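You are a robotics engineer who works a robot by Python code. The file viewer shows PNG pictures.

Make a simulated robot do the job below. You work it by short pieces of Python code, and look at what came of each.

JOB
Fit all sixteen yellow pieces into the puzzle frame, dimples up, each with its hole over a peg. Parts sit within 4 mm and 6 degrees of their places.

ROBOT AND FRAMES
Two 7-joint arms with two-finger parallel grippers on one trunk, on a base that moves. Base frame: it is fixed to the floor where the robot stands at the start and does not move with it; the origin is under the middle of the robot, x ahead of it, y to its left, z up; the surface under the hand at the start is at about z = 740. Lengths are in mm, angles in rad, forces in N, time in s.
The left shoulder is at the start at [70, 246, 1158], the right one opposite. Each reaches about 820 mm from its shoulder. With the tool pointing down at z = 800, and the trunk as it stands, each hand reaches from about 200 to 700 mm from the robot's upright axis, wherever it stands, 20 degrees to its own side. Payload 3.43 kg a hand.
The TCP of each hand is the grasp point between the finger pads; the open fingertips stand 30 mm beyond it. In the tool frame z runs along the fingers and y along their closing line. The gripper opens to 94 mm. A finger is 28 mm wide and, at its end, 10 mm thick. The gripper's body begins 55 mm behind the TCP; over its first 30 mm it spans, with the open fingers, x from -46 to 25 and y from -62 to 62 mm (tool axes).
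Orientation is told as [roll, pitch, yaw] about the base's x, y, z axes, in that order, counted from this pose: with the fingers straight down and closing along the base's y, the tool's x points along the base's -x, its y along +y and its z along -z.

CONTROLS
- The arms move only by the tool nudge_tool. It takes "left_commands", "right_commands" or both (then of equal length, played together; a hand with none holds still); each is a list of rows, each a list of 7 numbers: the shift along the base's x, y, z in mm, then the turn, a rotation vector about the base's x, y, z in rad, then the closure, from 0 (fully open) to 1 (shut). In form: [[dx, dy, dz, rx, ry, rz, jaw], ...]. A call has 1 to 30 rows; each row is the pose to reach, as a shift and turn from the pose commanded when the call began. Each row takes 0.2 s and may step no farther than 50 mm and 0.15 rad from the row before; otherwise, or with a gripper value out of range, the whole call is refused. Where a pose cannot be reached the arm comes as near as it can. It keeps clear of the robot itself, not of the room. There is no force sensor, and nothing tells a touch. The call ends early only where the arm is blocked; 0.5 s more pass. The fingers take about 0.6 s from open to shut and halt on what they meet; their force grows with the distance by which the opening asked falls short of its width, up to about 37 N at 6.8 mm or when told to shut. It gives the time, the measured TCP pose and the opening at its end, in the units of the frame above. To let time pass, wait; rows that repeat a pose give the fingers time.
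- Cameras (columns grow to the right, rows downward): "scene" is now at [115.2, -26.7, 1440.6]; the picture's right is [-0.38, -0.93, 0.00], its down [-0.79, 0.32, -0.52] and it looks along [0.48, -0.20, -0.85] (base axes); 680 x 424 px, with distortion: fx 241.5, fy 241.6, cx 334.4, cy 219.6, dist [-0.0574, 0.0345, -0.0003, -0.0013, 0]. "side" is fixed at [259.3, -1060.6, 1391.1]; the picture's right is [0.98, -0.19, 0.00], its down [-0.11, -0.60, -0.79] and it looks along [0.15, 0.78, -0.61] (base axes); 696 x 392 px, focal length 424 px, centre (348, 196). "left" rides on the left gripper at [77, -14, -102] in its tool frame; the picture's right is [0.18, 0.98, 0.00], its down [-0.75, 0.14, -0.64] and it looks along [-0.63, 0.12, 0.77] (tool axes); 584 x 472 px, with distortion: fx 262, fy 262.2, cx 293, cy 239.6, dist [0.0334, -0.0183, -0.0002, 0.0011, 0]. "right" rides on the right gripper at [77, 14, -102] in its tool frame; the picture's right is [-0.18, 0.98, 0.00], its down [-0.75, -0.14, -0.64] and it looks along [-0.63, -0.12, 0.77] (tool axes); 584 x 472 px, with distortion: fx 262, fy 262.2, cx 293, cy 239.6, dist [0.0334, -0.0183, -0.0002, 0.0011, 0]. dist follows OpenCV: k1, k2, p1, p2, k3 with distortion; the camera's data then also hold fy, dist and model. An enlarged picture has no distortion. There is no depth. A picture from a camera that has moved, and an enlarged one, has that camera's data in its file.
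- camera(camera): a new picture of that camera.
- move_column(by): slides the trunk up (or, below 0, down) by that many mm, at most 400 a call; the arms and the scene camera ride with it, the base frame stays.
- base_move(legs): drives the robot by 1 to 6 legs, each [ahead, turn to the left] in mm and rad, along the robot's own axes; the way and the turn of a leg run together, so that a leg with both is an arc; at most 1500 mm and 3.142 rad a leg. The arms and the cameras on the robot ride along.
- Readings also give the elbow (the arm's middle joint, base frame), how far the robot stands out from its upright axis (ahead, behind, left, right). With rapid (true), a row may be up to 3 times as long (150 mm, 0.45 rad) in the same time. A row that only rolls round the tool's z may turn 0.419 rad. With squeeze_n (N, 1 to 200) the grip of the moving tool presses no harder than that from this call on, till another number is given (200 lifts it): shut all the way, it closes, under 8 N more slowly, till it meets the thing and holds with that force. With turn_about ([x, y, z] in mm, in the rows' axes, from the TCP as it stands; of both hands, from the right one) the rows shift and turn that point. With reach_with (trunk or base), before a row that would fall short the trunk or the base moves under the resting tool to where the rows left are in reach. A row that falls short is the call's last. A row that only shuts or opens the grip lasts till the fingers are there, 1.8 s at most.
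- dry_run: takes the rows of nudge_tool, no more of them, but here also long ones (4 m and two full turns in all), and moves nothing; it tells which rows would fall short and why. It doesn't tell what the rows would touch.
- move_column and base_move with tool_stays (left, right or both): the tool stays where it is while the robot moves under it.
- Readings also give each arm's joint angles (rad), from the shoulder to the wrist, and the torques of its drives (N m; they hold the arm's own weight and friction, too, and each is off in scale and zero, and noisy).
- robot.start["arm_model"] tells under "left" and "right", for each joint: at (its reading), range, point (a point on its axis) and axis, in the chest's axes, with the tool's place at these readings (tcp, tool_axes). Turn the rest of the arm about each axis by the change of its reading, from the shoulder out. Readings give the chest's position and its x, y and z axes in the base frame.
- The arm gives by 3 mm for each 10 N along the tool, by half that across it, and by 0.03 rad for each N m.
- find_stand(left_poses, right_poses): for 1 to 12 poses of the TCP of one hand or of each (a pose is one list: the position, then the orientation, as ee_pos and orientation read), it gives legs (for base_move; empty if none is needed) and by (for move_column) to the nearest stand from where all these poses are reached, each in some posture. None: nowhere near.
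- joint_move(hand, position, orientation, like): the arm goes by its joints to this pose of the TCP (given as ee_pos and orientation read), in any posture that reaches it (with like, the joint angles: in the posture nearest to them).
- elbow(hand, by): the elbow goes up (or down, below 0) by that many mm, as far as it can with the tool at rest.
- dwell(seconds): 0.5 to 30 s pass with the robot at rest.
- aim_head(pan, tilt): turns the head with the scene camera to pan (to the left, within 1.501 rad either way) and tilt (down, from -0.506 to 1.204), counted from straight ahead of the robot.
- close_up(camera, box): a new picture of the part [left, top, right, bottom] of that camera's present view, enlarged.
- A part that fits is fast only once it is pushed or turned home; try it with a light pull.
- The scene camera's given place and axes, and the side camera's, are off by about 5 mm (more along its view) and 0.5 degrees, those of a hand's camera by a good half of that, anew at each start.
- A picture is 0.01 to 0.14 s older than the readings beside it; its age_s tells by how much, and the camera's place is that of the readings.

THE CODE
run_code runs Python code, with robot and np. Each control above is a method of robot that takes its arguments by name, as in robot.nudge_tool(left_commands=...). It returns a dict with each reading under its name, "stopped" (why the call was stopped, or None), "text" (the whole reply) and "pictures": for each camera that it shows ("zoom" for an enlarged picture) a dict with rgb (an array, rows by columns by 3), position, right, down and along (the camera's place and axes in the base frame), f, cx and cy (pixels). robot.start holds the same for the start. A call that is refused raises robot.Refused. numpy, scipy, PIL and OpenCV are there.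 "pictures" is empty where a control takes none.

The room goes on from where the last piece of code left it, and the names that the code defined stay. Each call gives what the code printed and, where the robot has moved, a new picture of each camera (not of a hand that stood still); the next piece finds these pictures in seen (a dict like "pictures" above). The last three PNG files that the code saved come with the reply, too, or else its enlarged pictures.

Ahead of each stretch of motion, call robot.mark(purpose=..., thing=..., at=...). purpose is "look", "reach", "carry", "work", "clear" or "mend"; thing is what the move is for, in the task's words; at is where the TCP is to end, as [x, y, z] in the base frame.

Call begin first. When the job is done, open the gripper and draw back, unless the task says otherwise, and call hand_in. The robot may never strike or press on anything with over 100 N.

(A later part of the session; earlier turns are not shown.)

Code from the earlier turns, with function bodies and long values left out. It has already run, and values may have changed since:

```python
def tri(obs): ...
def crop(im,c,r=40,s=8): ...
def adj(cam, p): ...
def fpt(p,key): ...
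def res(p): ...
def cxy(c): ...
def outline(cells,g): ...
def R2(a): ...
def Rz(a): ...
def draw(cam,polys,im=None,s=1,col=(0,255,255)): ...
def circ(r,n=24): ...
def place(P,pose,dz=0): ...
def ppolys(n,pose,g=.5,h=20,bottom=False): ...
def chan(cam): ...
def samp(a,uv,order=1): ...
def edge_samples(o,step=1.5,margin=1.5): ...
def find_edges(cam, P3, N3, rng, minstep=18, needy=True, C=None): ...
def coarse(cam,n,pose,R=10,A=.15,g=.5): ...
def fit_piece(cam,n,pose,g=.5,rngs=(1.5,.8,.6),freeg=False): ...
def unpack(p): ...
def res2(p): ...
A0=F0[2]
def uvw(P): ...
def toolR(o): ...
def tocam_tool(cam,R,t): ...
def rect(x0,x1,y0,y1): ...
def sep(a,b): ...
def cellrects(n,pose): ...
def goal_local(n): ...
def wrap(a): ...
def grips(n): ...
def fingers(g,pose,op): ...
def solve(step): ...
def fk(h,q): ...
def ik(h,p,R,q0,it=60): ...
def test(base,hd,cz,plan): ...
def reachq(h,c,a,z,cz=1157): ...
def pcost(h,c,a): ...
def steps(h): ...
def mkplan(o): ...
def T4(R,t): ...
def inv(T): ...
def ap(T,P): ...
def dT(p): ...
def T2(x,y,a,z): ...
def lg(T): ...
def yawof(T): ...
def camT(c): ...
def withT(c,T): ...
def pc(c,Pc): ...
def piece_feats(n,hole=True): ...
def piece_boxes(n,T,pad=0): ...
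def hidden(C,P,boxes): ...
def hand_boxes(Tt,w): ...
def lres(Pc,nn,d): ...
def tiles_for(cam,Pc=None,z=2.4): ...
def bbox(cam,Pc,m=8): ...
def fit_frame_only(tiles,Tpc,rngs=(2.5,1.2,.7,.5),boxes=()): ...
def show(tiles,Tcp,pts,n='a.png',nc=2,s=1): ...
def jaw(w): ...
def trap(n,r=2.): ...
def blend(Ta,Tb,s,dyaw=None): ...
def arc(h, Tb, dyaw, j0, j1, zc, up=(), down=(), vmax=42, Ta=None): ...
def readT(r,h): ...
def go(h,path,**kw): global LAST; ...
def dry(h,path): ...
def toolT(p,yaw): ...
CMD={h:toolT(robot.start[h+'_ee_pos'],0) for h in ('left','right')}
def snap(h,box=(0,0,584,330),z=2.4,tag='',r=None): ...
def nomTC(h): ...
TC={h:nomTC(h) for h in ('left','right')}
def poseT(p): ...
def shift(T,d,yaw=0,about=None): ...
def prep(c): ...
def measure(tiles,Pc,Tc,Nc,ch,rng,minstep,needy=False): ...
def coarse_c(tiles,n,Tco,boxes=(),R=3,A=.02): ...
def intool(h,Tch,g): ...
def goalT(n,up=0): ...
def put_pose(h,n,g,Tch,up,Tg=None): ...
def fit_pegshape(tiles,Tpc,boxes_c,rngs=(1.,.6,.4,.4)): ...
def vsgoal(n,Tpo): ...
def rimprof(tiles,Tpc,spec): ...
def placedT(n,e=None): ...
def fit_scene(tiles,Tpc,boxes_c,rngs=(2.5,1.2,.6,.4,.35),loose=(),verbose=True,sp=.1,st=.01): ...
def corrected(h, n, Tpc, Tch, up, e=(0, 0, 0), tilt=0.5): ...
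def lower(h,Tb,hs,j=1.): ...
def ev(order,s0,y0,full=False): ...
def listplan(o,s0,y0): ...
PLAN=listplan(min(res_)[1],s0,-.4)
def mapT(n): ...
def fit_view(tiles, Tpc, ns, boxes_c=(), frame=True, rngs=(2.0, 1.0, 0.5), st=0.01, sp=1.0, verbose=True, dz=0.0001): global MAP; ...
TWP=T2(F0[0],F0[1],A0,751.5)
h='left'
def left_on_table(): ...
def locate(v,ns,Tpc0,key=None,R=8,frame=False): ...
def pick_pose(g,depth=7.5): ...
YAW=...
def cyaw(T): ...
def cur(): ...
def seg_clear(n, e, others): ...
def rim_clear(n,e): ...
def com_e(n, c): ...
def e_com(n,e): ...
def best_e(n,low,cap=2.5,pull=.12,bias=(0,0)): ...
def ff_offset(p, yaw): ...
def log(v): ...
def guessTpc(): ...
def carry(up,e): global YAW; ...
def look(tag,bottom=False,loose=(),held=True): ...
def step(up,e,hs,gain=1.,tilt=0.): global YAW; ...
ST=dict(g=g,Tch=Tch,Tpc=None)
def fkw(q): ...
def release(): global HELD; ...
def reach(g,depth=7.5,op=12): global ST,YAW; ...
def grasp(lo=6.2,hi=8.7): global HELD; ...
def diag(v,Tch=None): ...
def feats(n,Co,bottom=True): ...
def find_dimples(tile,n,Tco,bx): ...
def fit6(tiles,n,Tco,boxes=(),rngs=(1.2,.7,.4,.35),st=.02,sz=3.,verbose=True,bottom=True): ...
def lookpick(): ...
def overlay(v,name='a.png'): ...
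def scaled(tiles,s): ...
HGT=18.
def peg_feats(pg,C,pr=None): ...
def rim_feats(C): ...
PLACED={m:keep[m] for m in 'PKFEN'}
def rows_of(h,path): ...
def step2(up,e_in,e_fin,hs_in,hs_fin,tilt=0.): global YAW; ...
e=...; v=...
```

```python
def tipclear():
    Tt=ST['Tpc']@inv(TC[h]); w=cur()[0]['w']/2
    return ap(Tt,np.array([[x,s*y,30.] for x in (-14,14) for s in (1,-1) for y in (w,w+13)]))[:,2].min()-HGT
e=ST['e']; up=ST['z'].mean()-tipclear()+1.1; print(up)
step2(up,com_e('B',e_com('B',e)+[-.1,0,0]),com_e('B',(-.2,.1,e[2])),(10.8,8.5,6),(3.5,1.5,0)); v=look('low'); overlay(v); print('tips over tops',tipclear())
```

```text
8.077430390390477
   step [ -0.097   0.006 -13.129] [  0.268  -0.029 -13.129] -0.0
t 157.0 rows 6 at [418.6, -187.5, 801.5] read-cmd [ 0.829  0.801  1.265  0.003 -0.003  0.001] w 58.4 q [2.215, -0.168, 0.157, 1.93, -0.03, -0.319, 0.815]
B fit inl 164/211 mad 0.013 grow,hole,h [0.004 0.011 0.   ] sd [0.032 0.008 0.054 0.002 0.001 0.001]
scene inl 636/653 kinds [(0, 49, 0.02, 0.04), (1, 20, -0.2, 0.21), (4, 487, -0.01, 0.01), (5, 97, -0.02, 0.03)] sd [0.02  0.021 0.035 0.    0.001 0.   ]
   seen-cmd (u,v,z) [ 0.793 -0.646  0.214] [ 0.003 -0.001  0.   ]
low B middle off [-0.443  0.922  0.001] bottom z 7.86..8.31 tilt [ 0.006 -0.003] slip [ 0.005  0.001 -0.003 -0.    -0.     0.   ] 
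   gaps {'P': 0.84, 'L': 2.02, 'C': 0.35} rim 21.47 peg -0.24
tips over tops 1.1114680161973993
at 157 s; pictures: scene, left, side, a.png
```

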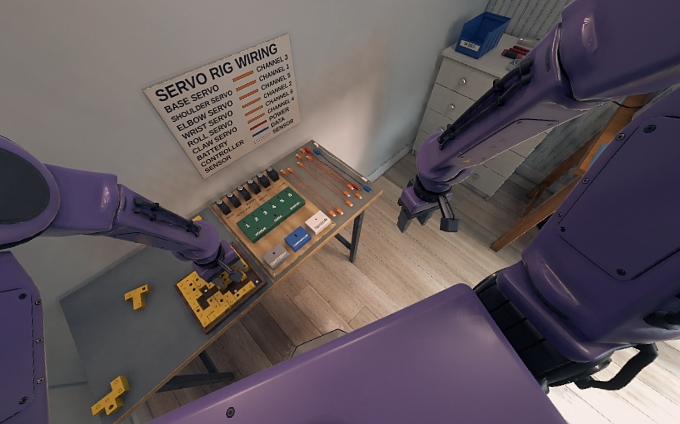

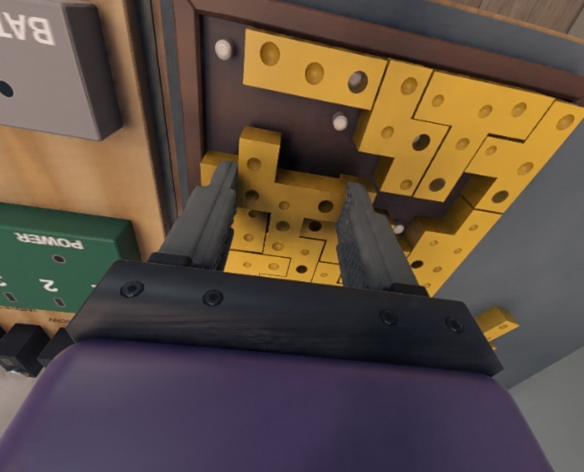

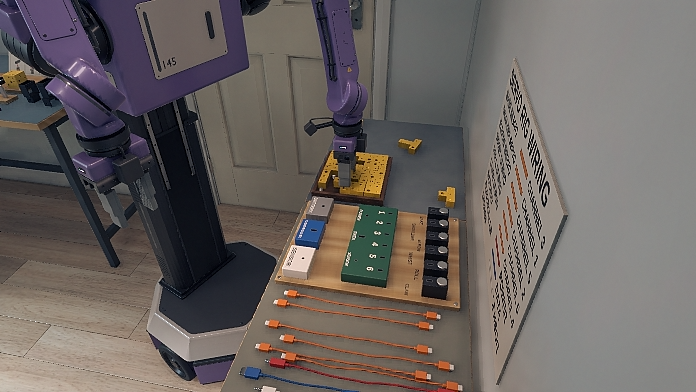

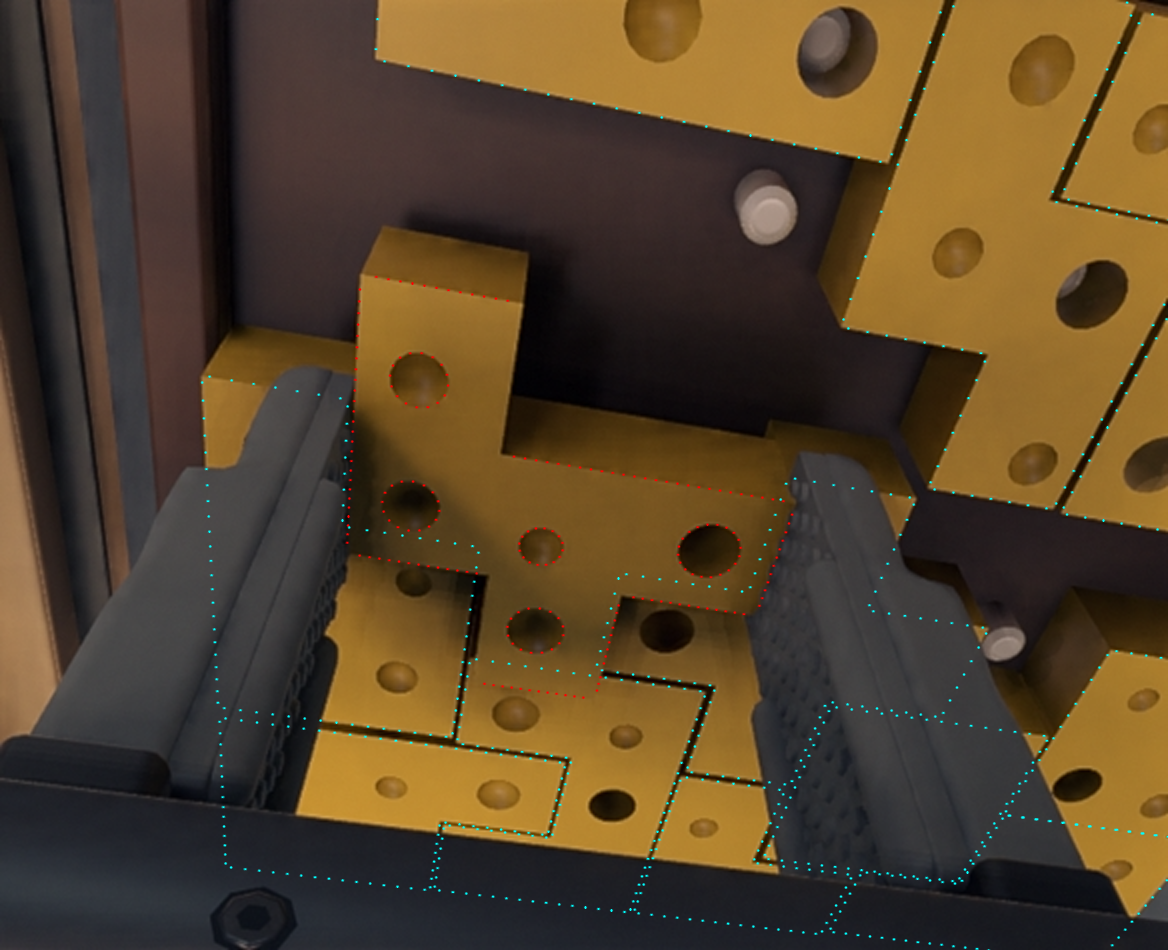

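```python
step(ST['z'].mean()-.2,com_e('B',(-.05,.25,ST['e'][2])),(0,0)); v=look('low2'); print('tips over tops',tipclear())
if np.hypot(*ST['e'][:2])<.7 and tipclear()>.3:
    ok=release(); print(ok)
overlay(ST['v'])
```

```text
step [ 0.396 -0.666 -0.184] -0.0
t 157.6 rows 2 at [417.9, -188.4, 801.0] read-cmd [ 0.006  0.666  0.948  0.003 -0.003  0.001] w 58.4 q [2.213, -0.168, 0.157, 1.925, -0.028, -0.323, 0.815]
B fit inl 159/211 mad 0.016 grow,hole,h [0.008 0.012 0.   ] sd [0.033 0.008 0.054 0.002 0.001 0.001]
scene inl 657/670 kinds [(0, 53, 0.03, 0.04), (1, 19, -0.2, 0.2), (4, 503, -0.01, 0.01), (5, 95, -0.02, 0.03)] sd [0.018 0.018 0.034 0.    0.001 0.   ]
   seen-cmd (u,v,z) [ 1.389 -0.748  0.219] [ 0.003 -0.002  0.001]
low2 B middle off [0.565 0.142 0.002] bottom z 7.68..8.12 tilt [ 0.005 -0.003] slip [ 0.009 -0.001 -0.012 -0.    -0.    -0.   ] 
   gaps {'P': -0.17, 'L': 1.01, 'C': 0.67} rim 20.67 peg 0.26
tips over tops 0.938502867721887
t 158.2 rows 1 at [417.1, -187.5, 800.8] read-cmd [-0.794  1.566  0.748  0.003 -0.003  0.001] w 65.4 q [2.213, -0.168, 0.157, 1.929, -0.03, -0.319, 0.815]
B fit inl 182/211 mad 0.012 grow,hole,h [0.008 0.016 0.   ] sd [0.028 0.007 0.046 0.001 0.001 0.001]
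scene inl 644/659 kinds [(0, 49, 0.02, 0.03), (1, 18, -0.2, 0.2), (4, 492, -0.01, 0.01), (5, 100, -0.03, 0.03)] sd [0.021 0.022 0.036 0.    0.001 0.   ]
   seen-cmd (u,v,z) [ 0.77  -0.217  0.006] [ 0.003 -0.001  0.001]
free B middle off [0.645 0.108 0.003] bottom z -0.15..-0.11 tilt [-0.    -0.001] slip [ 0.666 -0.569  0.081 -0.    -0.001  0.001] 
   gaps {'P': -0.28, 'L': 0.92, 'C': 0.61} rim 20.60 peg 0.21
placed B [0.565 0.101 0.003] 122
True
at 158 s; pictures: scene, left, side, a.png
```

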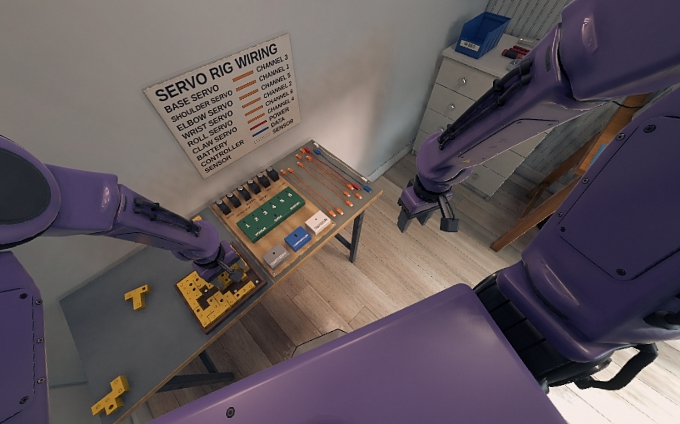

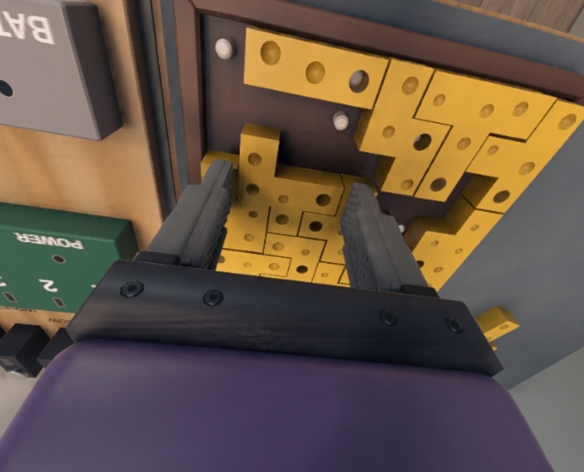

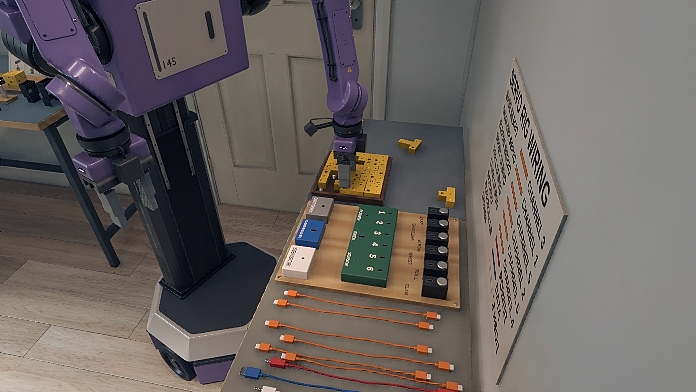

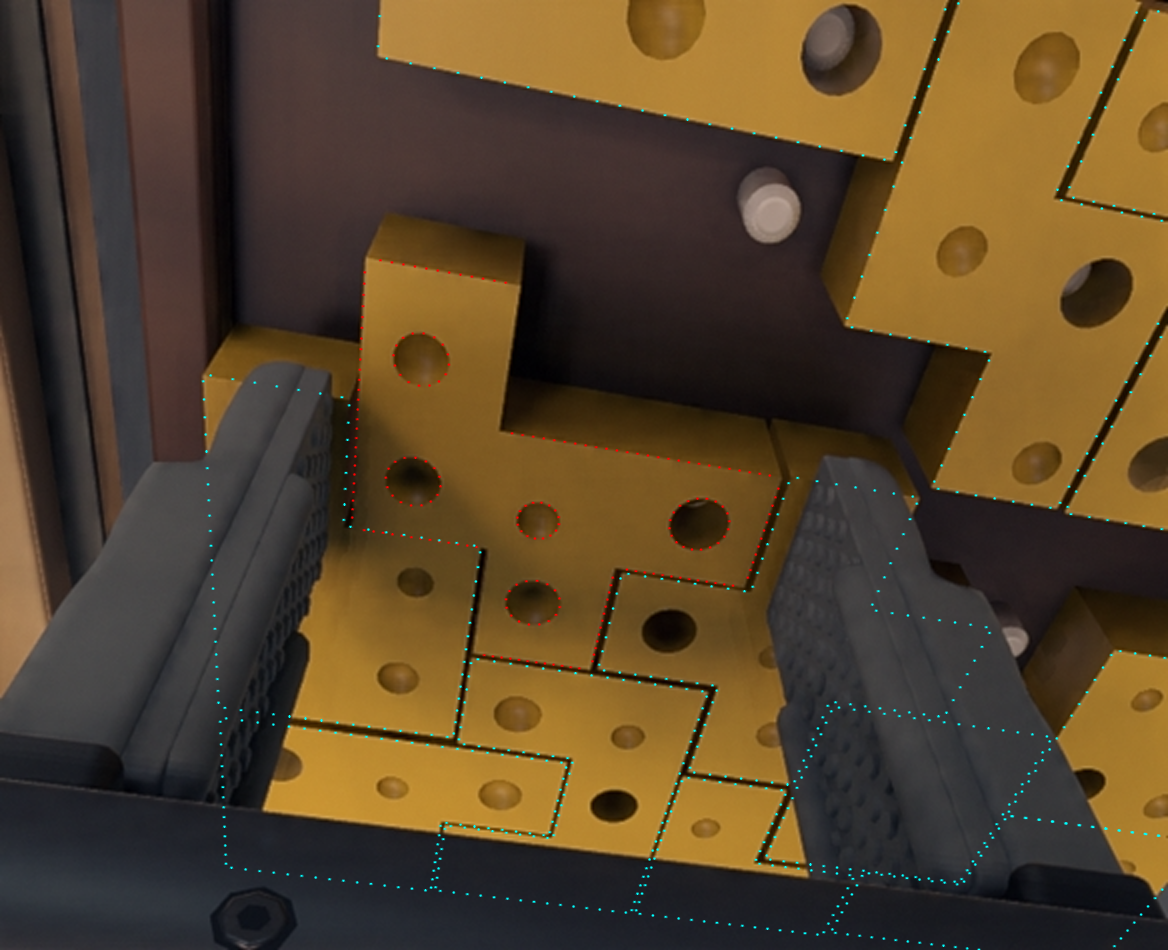

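```python
reach(PLAN[12],depth=7.3); ok=grasp(6.2,8.2); print(ok)
if ok:
    e=best_e('D',False,bias=(0,-.9)); print('entry',e_com('D',e),seg_clear('D',e,PLACED),'low target',e_com('D',best_e('D',True)))
    carry(21,e); v=look('hover',bottom=True,loose=['P']); overlay(v)
```

```text
t 161.8 rows 16 at [636.0, -19.1, 780.6] read-cmd [ 0.274 -0.576  0.463  0.002  0.003 -0.004] w 70.1 q [2.065, 0.318, -0.265, 1.607, 0.332, -0.517, 1.223]
D fit inl 185/185 mad 0.007 grow,hole,h [ 0.019  0.002 -0.037] sd [0.014 0.034 0.078 0.001 0.001 0.   ]
grip centre in tool [ 0.141 -0.67  23.249] yaw,tilts [ 0.002  0.    -0.005]
   seen-cmd (u,v,z) [ 0.046 -0.486  0.614] [ 0.001  0.005 -0.003]
   dimples 4 of 4
t 162.5 rows 1 at [636.2, -19.3, 780.5] read-cmd [ 0.474 -0.776  0.363  0.002  0.003 -0.004] w 58.1 q [2.063, 0.318, -0.264, 1.606, 0.332, -0.517, 1.223]
D fit inl 236/275 mad 0.010 grow,hole,h [ 0.028  0.008 -0.039] sd [0.009 0.031 0.073 0.001 0.001 0.   ]
grip centre in tool [ 0.06   0.182 23.147] yaw,tilts [ 0.003 -0.    -0.005]
True
entry [-0.31  -0.908 -0.003] {'P': 0.7617775239417797, 'J': 0.7945697192932316, 'B': 1.8443617839272943} low target [-0.149 -0.076  0.   ]
t 166.2 rows 16 at [378.3, -194.9, 812.1] read-cmd [-0.606  0.696 -1.236  0.004  0.003  0.004] w 58.0 q [2.286, -0.25, 0.229, 1.995, 0.033, -0.309, 0.853]
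D fit inl 235/275 mad 0.013 grow,hole,h [ 0.008 -0.002  0.004] sd [0.01  0.03  0.074 0.001 0.001 0.   ]
scene inl 618/621 kinds [(0, 11, -0.0, 0.03), (1, 13, -0.08, 0.09), (4, 517, -0.01, 0.02), (5, 80, -0.04, 0.04)] sd [0.04  0.045 0.047 0.    0.001 0.001]
   seen-cmd (u,v,z) [ 0.862 -1.609 -0.8  ] [0.001 0.003 0.003]
hover D middle off [-0.371 -1.293 -0.001] bottom z 20.11..20.68 tilt [-0.006  0.006] slip [-0.005 -0.078  0.208 -0.003 -0.002 -0.001] 
   gaps {'P': 0.82, 'J': 0.74, 'B': 1.94} rim -0.73 peg -0.54
at 166 s; pictures: scene, left, side, b.png, a.png
```

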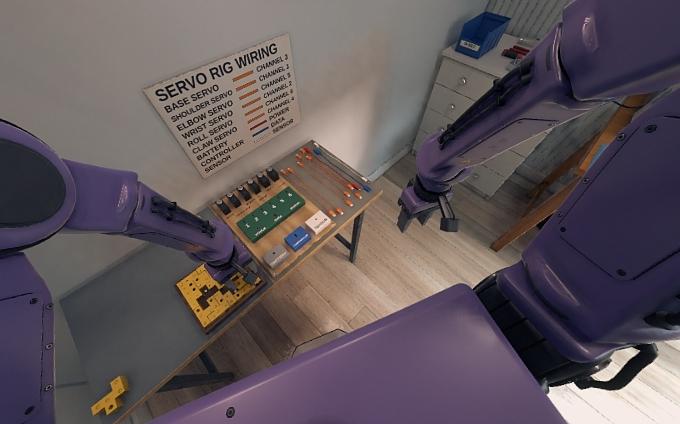

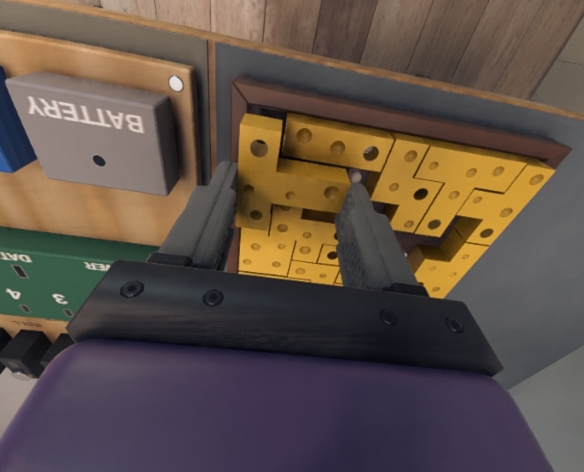

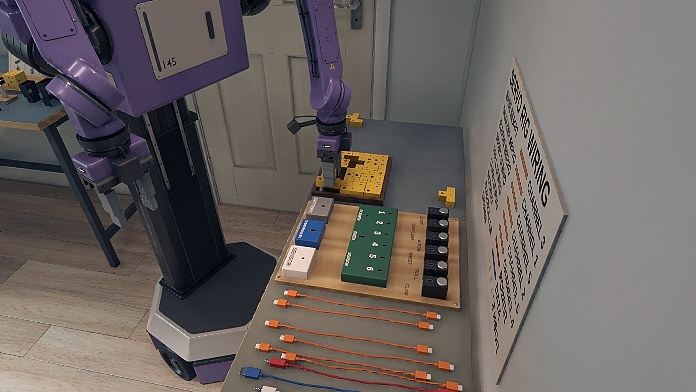

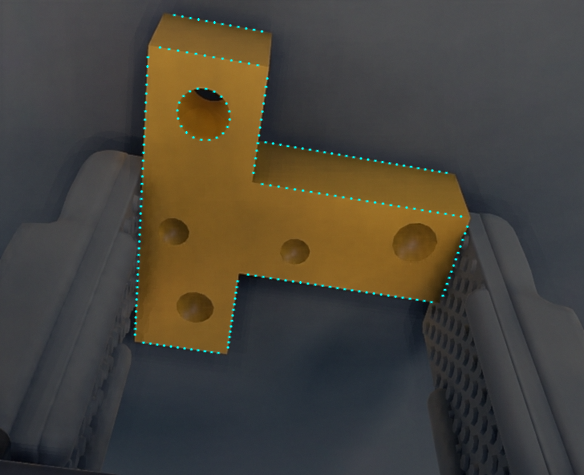

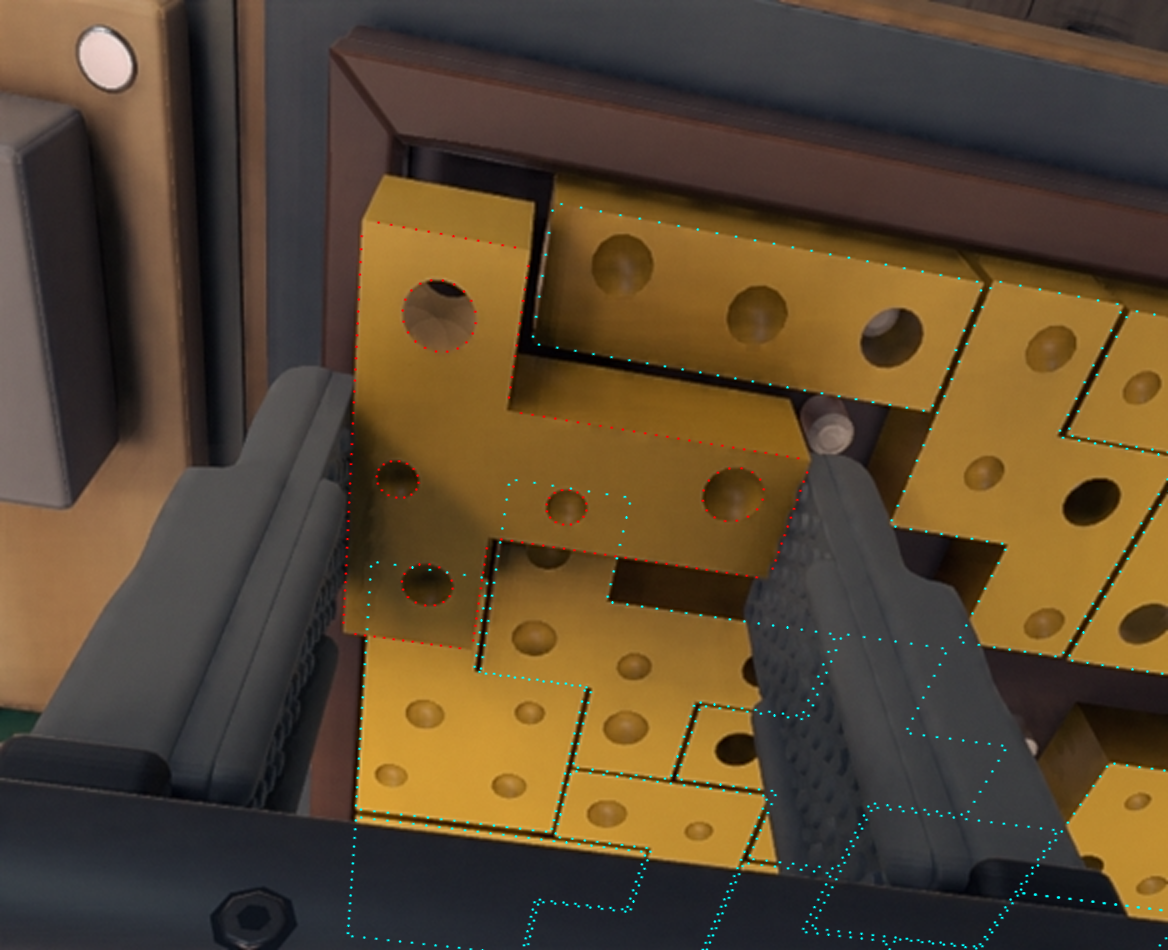

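```python
step(14.5,com_e('D',e_com('D',ST['e'])+[.05,0,0]),(4,2,0)); v=look('dip')
if ST['z'].max()<16.2 and np.ptp(ST['z'])<1.1:
    step(.1,com_e('D',(-.3,-.3,ST['e'][2])),(12,10,6.5,3.5,1,0),tilt=.6); v=look('low')
overlay(v)
```

```text
step [ 0.044 -0.007 -5.883] 0.0
t 167.2 rows 3 at [378.5, -195.2, 808.1] read-cmd [-0.445  0.419  0.647  0.004  0.003  0.004] w 58.0 q [2.267, -0.253, 0.223, 1.986, 0.03, -0.297, 0.848]
D fit inl 191/237 mad 0.016 grow,hole,h [ 0.028 -0.017  0.   ] sd [0.01  0.033 0.079 0.001 0.001 0.   ]
scene inl 604/606 kinds [(0, 6, -0.04, 0.05), (1, 12, -0.09, 0.12), (4, 508, -0.01, 0.02), (5, 80, -0.04, 0.04)] sd [0.045 0.05  0.048 0.    0.001 0.001]
   seen-cmd (u,v,z) [ 1.154 -0.887 -0.575] [0.    0.003 0.003]
dip D middle off [ 0.011 -0.566  0.001] bottom z 14.42..14.91 tilt [-0.005  0.005] slip [ 0.007  0.058 -0.114  0.001  0.002  0.001] 
   gaps {'P': 0.43, 'J': 1.08, 'B': 1.57} rim -0.01 peg 0.22
   step [ -0.423   0.163 -14.506] -0.0
t 168.8 rows 6 at [379.7, -194.8, 793.1] read-cmd [ 1.088  0.511  0.152  0.003 -0.002 -0.004] w 58.0 q [2.222, -0.278, 0.209, 1.963, 0.023, -0.271, 0.845]
D fit inl 197/237 mad 0.012 grow,hole,h [ 0.034 -0.009  0.   ] sd [0.01  0.032 0.077 0.001 0.001 0.   ]
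scene inl 577/578 kinds [(1, 7, -0.1, 0.13), (4, 491, -0.01, 0.02), (5, 80, -0.03, 0.04)] sd [0.059 0.058 0.05  0.001 0.001 0.001]
   seen-cmd (u,v,z) [ 0.944 -1.171 -0.397] [ 0.004  0.001 -0.005]
low D middle off [-0.487 -0.413 -0.008] bottom z 0.19..0.29 tilt [ 0.001 -0.001] slip [ 0.004 -0.008  0.007  0.001 -0.001  0.   ] 
   gaps {'P': 0.95, 'J': 0.6, 'B': 1.52} rim -0.07 peg 0.17
at 169 s; pictures: scene, left, side, a.png
```

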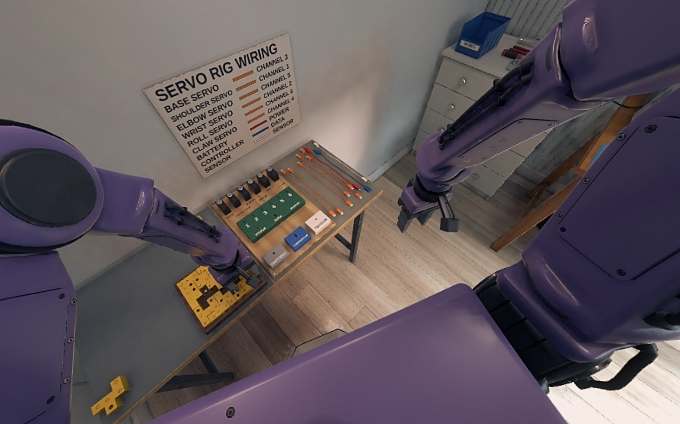

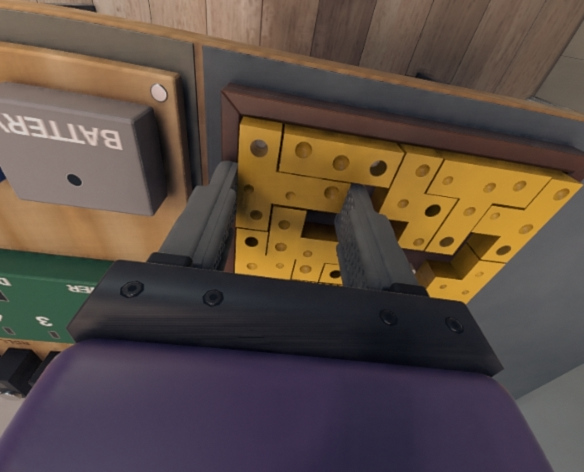

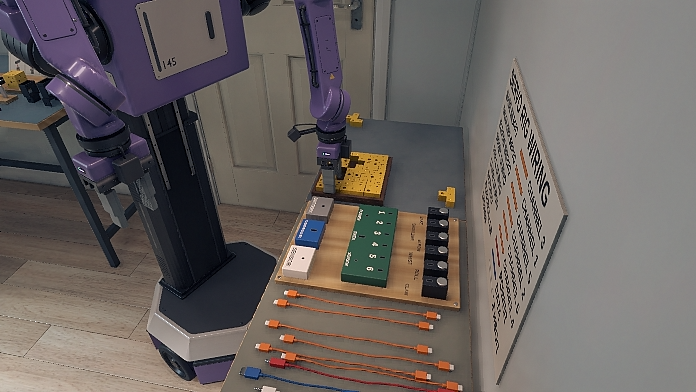

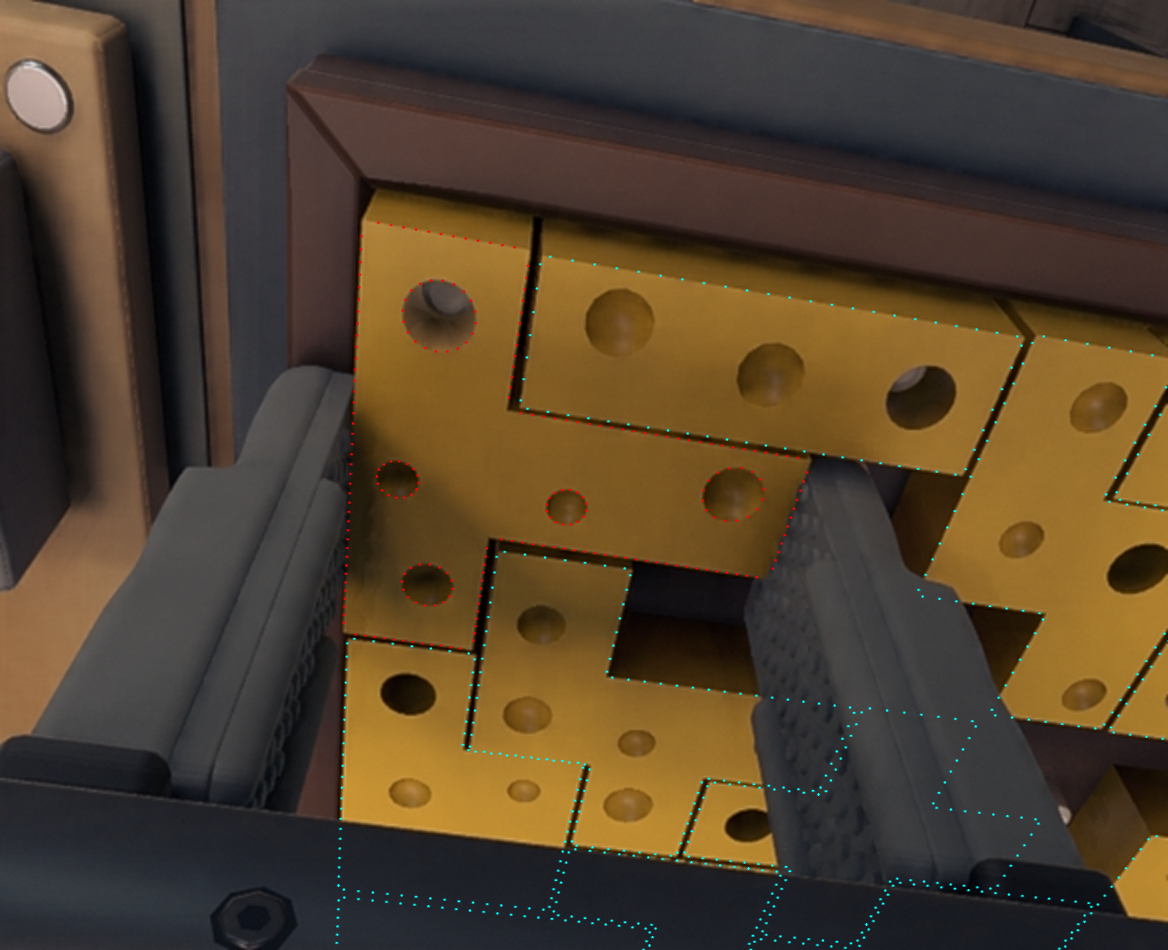

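```python
if release():
    reach(PLAN[13],depth=6.3); ok=grasp(5.4,7.3); print(ok)
    if ok:
        e=best_e('G',False); print('entry',e_com('G',e),seg_clear('G',e,PLACED))
        carry(20.7,e); v=look('hover',bottom=True); overlay(v)
```

```text
t 169.3 rows 1 at [379.8, -195.0, 792.9] read-cmd [ 1.188  0.311 -0.048  0.003 -0.002 -0.004] w 65.1 q [2.222, -0.278, 0.209, 1.962, 0.023, -0.271, 0.845]
D fit inl 234/237 mad 0.012 grow,hole,h [0.036 0.007 0.   ] sd [0.009 0.027 0.062 0.001 0.001 0.   ]
scene inl 577/578 kinds [(1, 7, -0.08, 0.1), (4, 491, -0.0, 0.01), (5, 80, -0.04, 0.04)] sd [0.059 0.057 0.049 0.    0.001 0.001]
   seen-cmd (u,v,z) [ 1.141 -1.345 -0.595] [ 0.004  0.001 -0.005]
free D middle off [-0.413 -0.41  -0.007] bottom z -0.18..-0.10 tilt [-0.     0.001] slip [-0.159 -0.085 -0.121 -0.003 -0.002  0.001] 
   gaps {'P': 0.88, 'J': 0.69, 'B': 1.5} rim -0.03 peg 0.23
placed D [-0.493 -0.406 -0.007] 173
t 172.5 rows 14 at [647.6, -281.0, 780.1] read-cmd [-1.125  0.293 -0.966  0.004  0.001  0.004] w 71.4 q [1.532, 0.058, 0.164, 0.506, 0.145, -1.22, 0.75]
G fit inl 165/170 mad 0.008 grow,hole,h [0.011 0.01  0.031] sd [0.044 0.013 0.073 0.001 0.001 0.001]
grip centre in tool [-0.067 -0.122 23.528] yaw,tilts [-0.005 -0.003 -0.003]
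   seen-cmd (u,v,z) [ 0.68  -1.075 -0.038] [0.004 0.003 0.004]
   dimples 2 of 3
t 173.4 rows 1 at [647.7, -281.2, 779.9] read-cmd [-1.025  0.093 -1.166  0.007  0.002 -0.003] w 58.2 q [1.529, 0.058, 0.166, 0.499, 0.145, -1.225, 0.742]
G fit inl 178/202 mad 0.012 grow,hole,h [0.036 0.011 0.023] sd [0.073 0.021 0.131 0.001 0.002 0.001]
grip centre in tool [-0.072  0.034 23.424] yaw,tilts [ 0.004 -0.003 -0.003]
True
entry [0.058 0.114 0.004] {'O': 1.1129549737562, 'J': 1.2106084067665068, 'C': 1.1178170703052166, 'B': 1.0797494979788975, 'D': 1.35125304985276}
t 176.5 rows 14 at [395.3, -158.7, 814.3] read-cmd [-0.813 -0.545  0.911 -0.001 -0.002 -0.004] w 58.2 q [2.304, -0.166, 0.175, 2.089, -0.051, -0.232, 0.799]
G fit inl 177/202 mad 0.014 grow,hole,h [0.004 0.003 0.002] sd [0.08  0.022 0.146 0.001 0.002 0.001]
scene inl 649/650 kinds [(0, 4, -0.05, 0.05), (1, 25, -0.07, 0.07), (4, 550, -0.01, 0.02), (5, 71, -0.02, 0.02)] sd [0.038 0.033 0.041 0.    0.001 0.001]
   seen-cmd (u,v,z) [ 1.038 -1.844  0.083] [-0.001 -0.002 -0.002]
hover G middle off [ 0.288 -0.553  0.002] bottom z 20.76..21.06 tilt [-0.005 -0.001] slip [-0.102 -0.017  0.082 -0.001  0.004 -0.   ] 
   gaps {'O': 1.83, 'J': 1.42, 'C': 0.82, 'B': 0.4, 'D': 0.72} rim 20.85 peg 0.15
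at 176 s; pictures: scene, left, side, b.png, a.png
```

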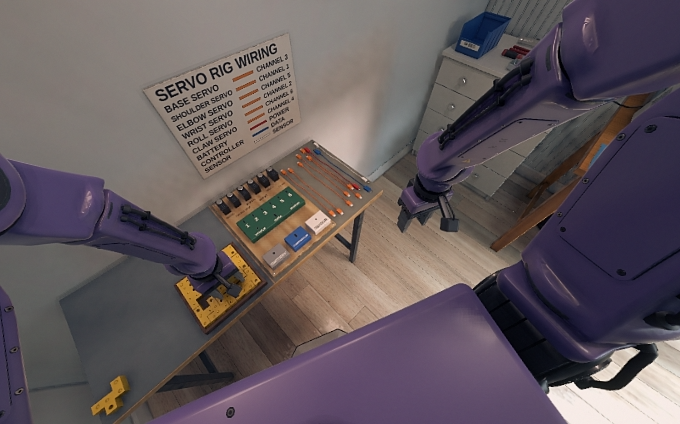

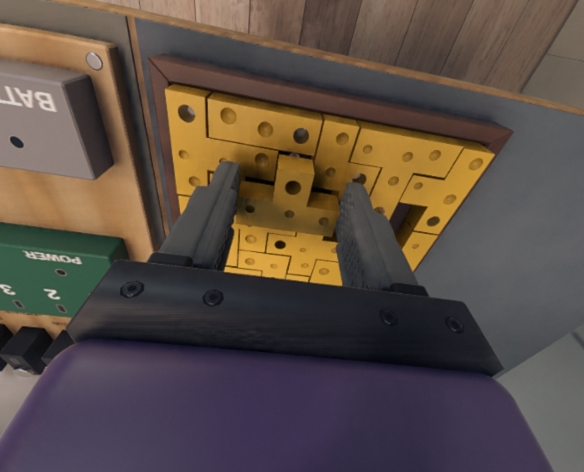

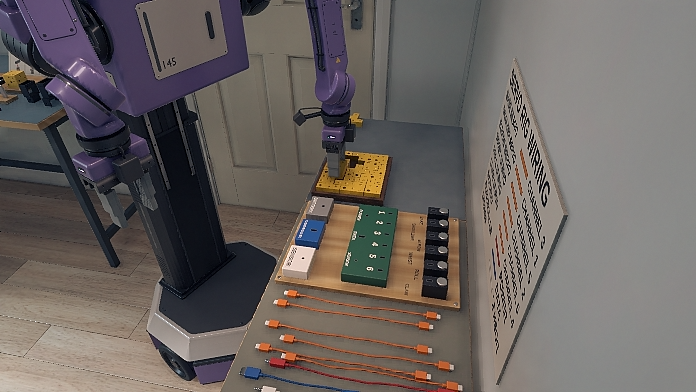

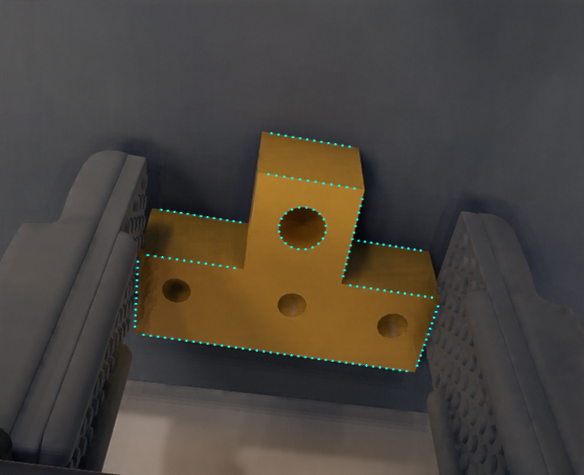

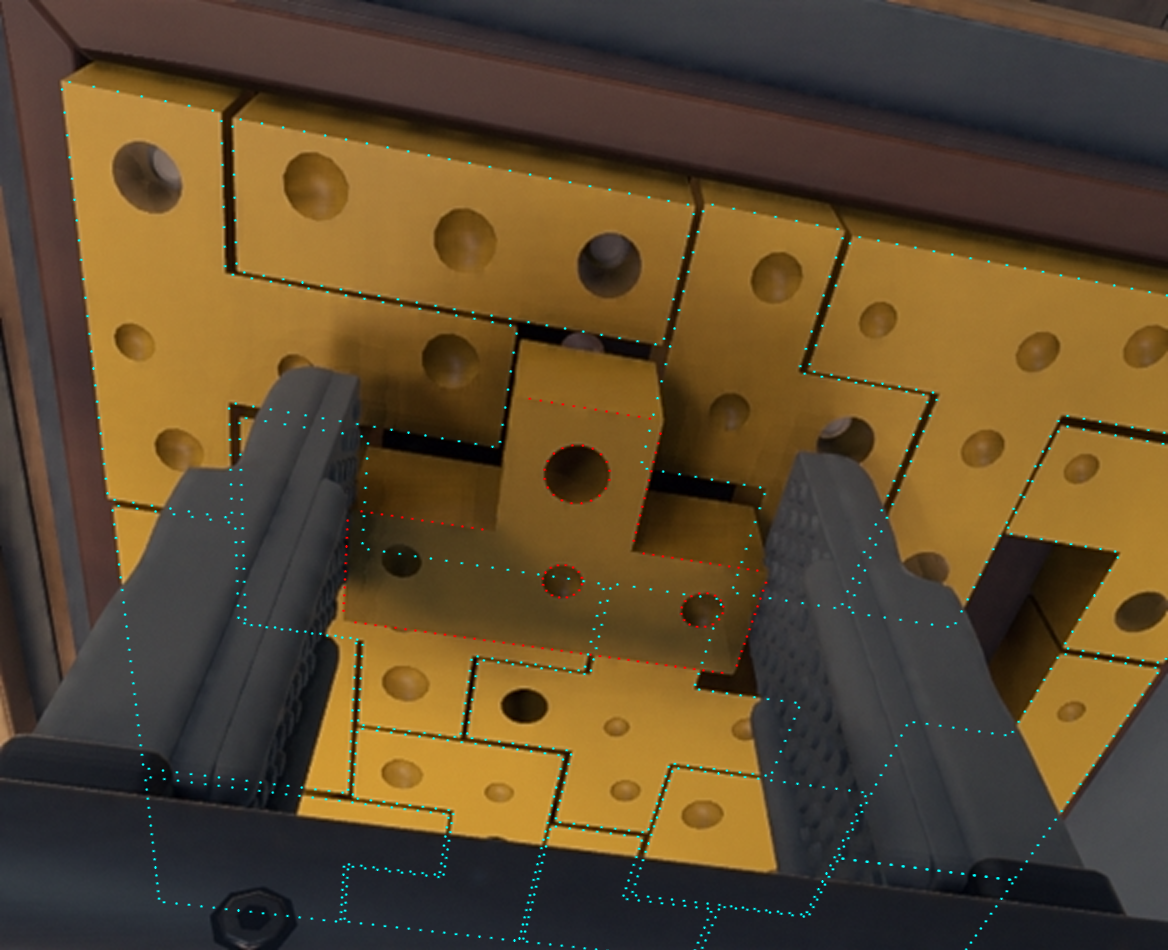

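```python
step(15.3,com_e('G',(-.05,-.2,ST['e'][2])),(4.2,2,0)); v=look('dip')
if ST['z'].max()<16.8 and np.ptp(ST['z'])<1.1:
    up=ST['z'].mean()-tipclear()+1.0; print(up)
    step(up,com_e('G',(-.15,0.,ST['e'][2])),(5.5,3,1,0),gain=.7); v=look('low'); print('tips over tops',tipclear())
overlay(v)
```

```text
step [-0.336  0.347 -5.605] -0.0
t 177.4 rows 3 at [396.9, -157.0, 807.7] read-cmd [ 0.972  0.708 -0.084 -0.001 -0.002 -0.004] w 58.2 q [2.283, -0.168, 0.168, 2.082, -0.054, -0.218, 0.794]
G fit inl 139/166 mad 0.014 grow,hole,h [0.01  0.006 0.   ] sd [0.092 0.024 0.166 0.001 0.002 0.001]
scene inl 631/632 kinds [(1, 24, -0.05, 0.05), (4, 539, -0.01, 0.02), (5, 69, -0.02, 0.02)] sd [0.045 0.035 0.041 0.    0.001 0.001]
   seen-cmd (u,v,z) [ 1.393 -0.896 -0.448] [-0.001 -0.002 -0.003]
dip G middle off [0.26  0.735 0.001] bottom z 14.69..14.97 tilt [-0.004 -0.001] slip [-0.035 -0.008  0.047  0.    -0.001 -0.   ] 
   gaps {'O': 0.58, 'J': 1.4, 'C': 0.81, 'B': 1.22, 'D': 1.49} rim 20.83 peg 0.03
7.735545973375448
   step [-0.285 -0.518 -7.085] -0.0
t 178.5 rows 4 at [394.9, -157.6, 800.9] read-cmd [-0.572  0.484  0.202 -0.001 -0.002 -0.004] w 58.2 q [2.258, -0.175, 0.166, 2.07, -0.056, -0.204, 0.792]
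G fit inl 128/166 mad 0.016 grow,hole,h [0.018 0.009 0.   ] sd [0.095 0.025 0.171 0.001 0.002 0.001]
scene inl 599/602 kinds [(1, 24, -0.03, 0.03), (4, 518, -0.01, 0.02), (5, 60, -0.01, 0.02)] sd [0.048 0.038 0.042 0.    0.001 0.001]
   seen-cmd (u,v,z) [ 1.084 -1.277 -0.262] [-0.001 -0.001 -0.003]
low G middle off [-0.461 -0.207  0.001] bottom z 7.89..8.23 tilt [-0.006  0.001] slip [-0.098 -0.012  0.172 -0.001  0.002 -0.001] 
   gaps {'O': 1.23, 'J': 0.68, 'C': 1.53, 'B': 0.73, 'D': 0.76} rim 20.11 peg 0.29
tips over tops 1.1672164092648885
at 178 s; pictures: scene, left, side, a.png
```

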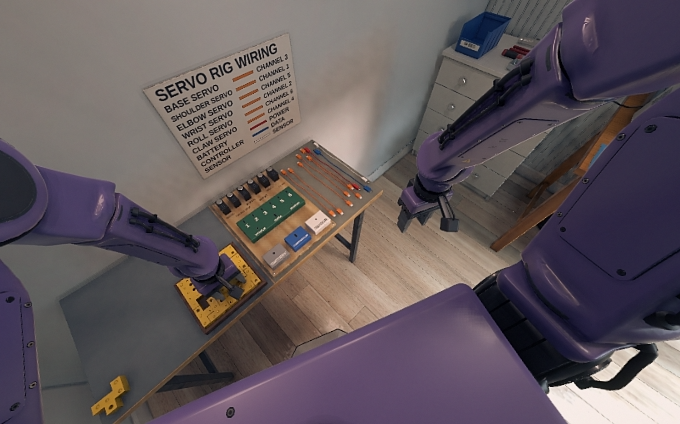

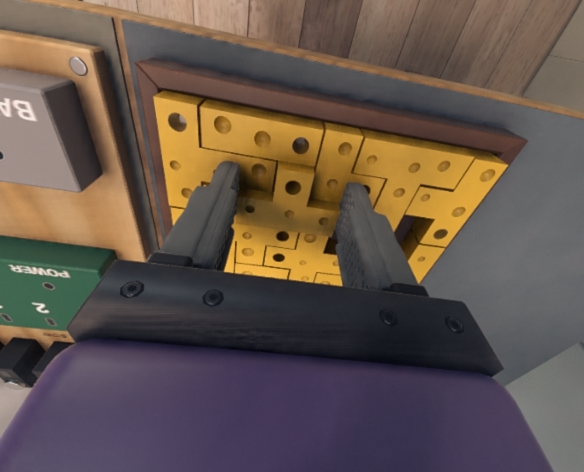

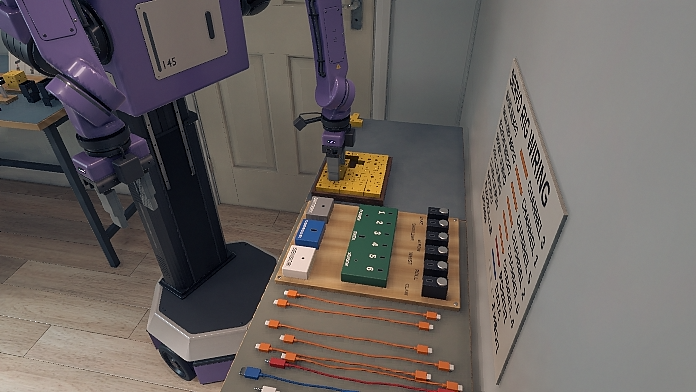

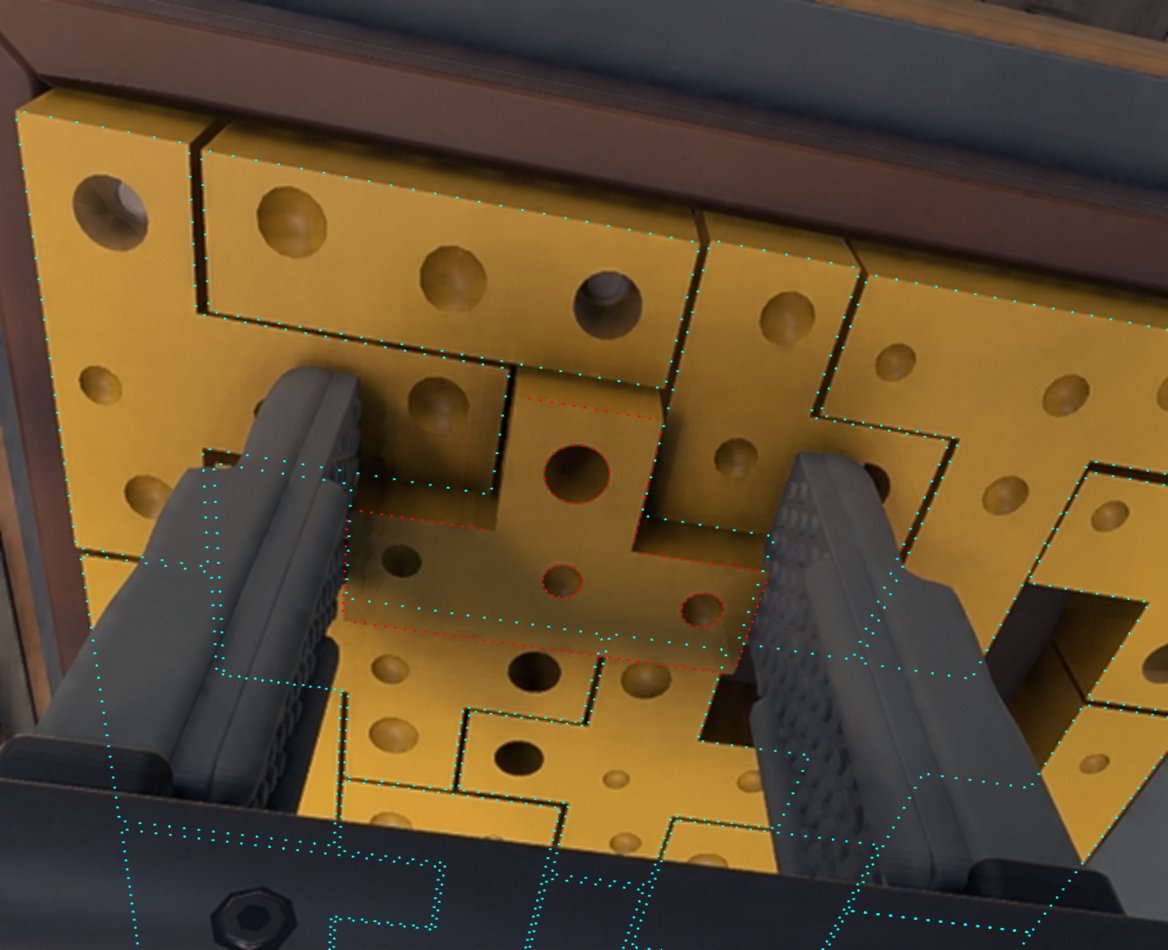

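```python
if release():
    g=PLAN[14]; Tp,yp=pick_pose(g,6.3); Tq=toolT(ap(TWP,np.r_[g['qc'],HGT+21+23.7]),g['put']+A0)
    Tu=shift(Tp,[0,0,55]); Tv=shift(Tq,[0,0,25])
    test_=[(Tu,.3),(Tp,.3),(Tu,.3)]+[(blend(Tu,Tv,s,g['put']+A0-yp),.3) for s in np.linspace(.1,1,10)]+[(Tq,.3),(shift(Tq,[0,0,-14]),.3)]
    r=dry(h,test_)
    if 'every row' in r['text']:
        reach(g,depth=6.3); ok=grasp(5.4,7.3); print(ok)
        if ok:
            e=best_e('M',False); print('entry',e_com('M',e),seg_clear('M',e,PLACED))
            carry(21.2,e); v=look('hover',bottom=True); overlay(v)
```

```text
t 179.0 rows 1 at [395.1, -157.7, 800.8] read-cmd [-0.372  0.384  0.102 -0.001 -0.002 -0.004] w 65.8 q [2.258, -0.175, 0.164, 2.068, -0.056, -0.204, 0.792]
G fit inl 163/166 mad 0.007 grow,hole,h [0.038 0.009 0.   ] sd [0.042 0.012 0.07  0.001 0.001 0.001]
scene inl 655/655 kinds [(1, 21, -0.03, 0.03), (4, 569, -0.01, 0.02), (5, 65, -0.02, 0.02)] sd [0.044 0.037 0.039 0.    0.001 0.001]
   seen-cmd (u,v,z) [ 1.325 -1.362 -0.484] [-0.001 -0.001 -0.003]
free G middle off [ 0.017 -0.192  0.001] bottom z -0.29..-0.22 tilt [-0.    -0.001] slip [ 0.229  0.091 -0.051 -0.001 -0.002  0.001] 
   gaps {'O': 1.49, 'J': 1.18, 'C': 1.06, 'B': 0.75, 'D': 1.05} rim 20.59 peg 0.59
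placed G [-0.152 -0.206  0.001] 134
dry: every row is in reach
t 182.6 rows 15 at [506.2, 164.4, 781.1] read-cmd [-0.309  0.976  0.031  0.    -0.002 -0.001] w 70.8 q [2.45, 0.693, -0.649, 2.192, -0.616, -0.017, 0.08]
M fit inl 173/196 mad 0.010 grow,hole,h [ 0.024 -0.007  0.003] sd [0.034 0.014 0.064 0.001 0.001 0.   ]
grip centre in tool [-0.855  0.913 23.548] yaw,tilts [-0.    -0.    -0.003]
   seen-cmd (u,v,z) [-0.558 -1.79  -0.024] [ 0.003  0.    -0.001]
   dimples 3 of 4
t 183.5 rows 1 at [506.2, 164.1, 781.9] read-cmd [-0.309  0.676  0.831  0.    -0.002 -0.001] w 58.2 q [2.454, 0.693, -0.651, 2.192, -0.616, -0.019, 0.08]
M fit inl 189/244 mad 0.012 grow,hole,h [ 0.023 -0.004  0.023] sd [0.042 0.018 0.089 0.001 0.002 0.001]
grip centre in tool [-0.703  0.182 22.844] yaw,tilts [ 0.001  0.002 -0.006]
True
entry [ 0.063  0.434 -0.004] {'K': 0.8749021809853859, 'E': 0.8917211546999155, 'I': 0.7325196710243689, 'A': 0.750014622030107, 'O': 1.6366546654519107, 'C': 0.9282122078722437, 'G': 2.003396542099152}
t 189.4 rows 28 at [449.4, -113.0, 813.3] read-cmd [ 0.912  0.245 -0.04  -0.006  0.007 -0.003] w 58.2 q [2.185, 0.562, 0.321, 2.1, -1.25, -0.674, -1.461]
M fit inl 186/244 mad 0.016 grow,hole,h [-0.001 -0.065  0.068] sd [0.045 0.022 0.099 0.001 0.002 0.001]
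scene inl 1157/1160 kinds [(0, 5, -0.05, 0.05), (1, 30, -0.11, 0.11), (4, 940, -0.01, 0.02), (5, 185, -0.02, 0.03)] sd [0.021 0.023 0.023 0.    0.    0.   ]
   moved {'P': array([ 0.138,  0.076, -0.   ]), 'K': array([-0.103, -0.129, -0.   ]), 'F': array([ 0.024, -0.21 , -0.004]), 'N': array([-0.327,  0.003, -0.001]), 'H': array([-0.117, -0.121, -0.   ]), 'L': array([-0.149, -0.087, -0.001])} {'P': 136, 'K': 72, 'F': 84, 'E': 65, 'N': 122, 'I': 0, 'A': 8, 'O': 22, 'H': 109, 'J': 0, 'L': 174, 'C': 122, 'B': 129, 'D': 55, 'G': 22}
   seen-cmd (u,v,z) [-0.086 -1.677  0.251] [-0.006  0.003 -0.002]
hover M middle off [-0.425  0.46  -0.006] bottom z 21.58..21.66 tilt [ 0.001 -0.001] slip [-0.068 -0.011  0.111 -0.001  0.002 -0.001] 
   gaps {'K': 1.25, 'E': 0.85, 'I': 0.31, 'A': 0.75, 'O': 1.06, 'C': 0.89, 'G': 1.8} rim 19.93 peg 0.24
at 189 s; pictures: scene, left, side, b.png, a.png
```

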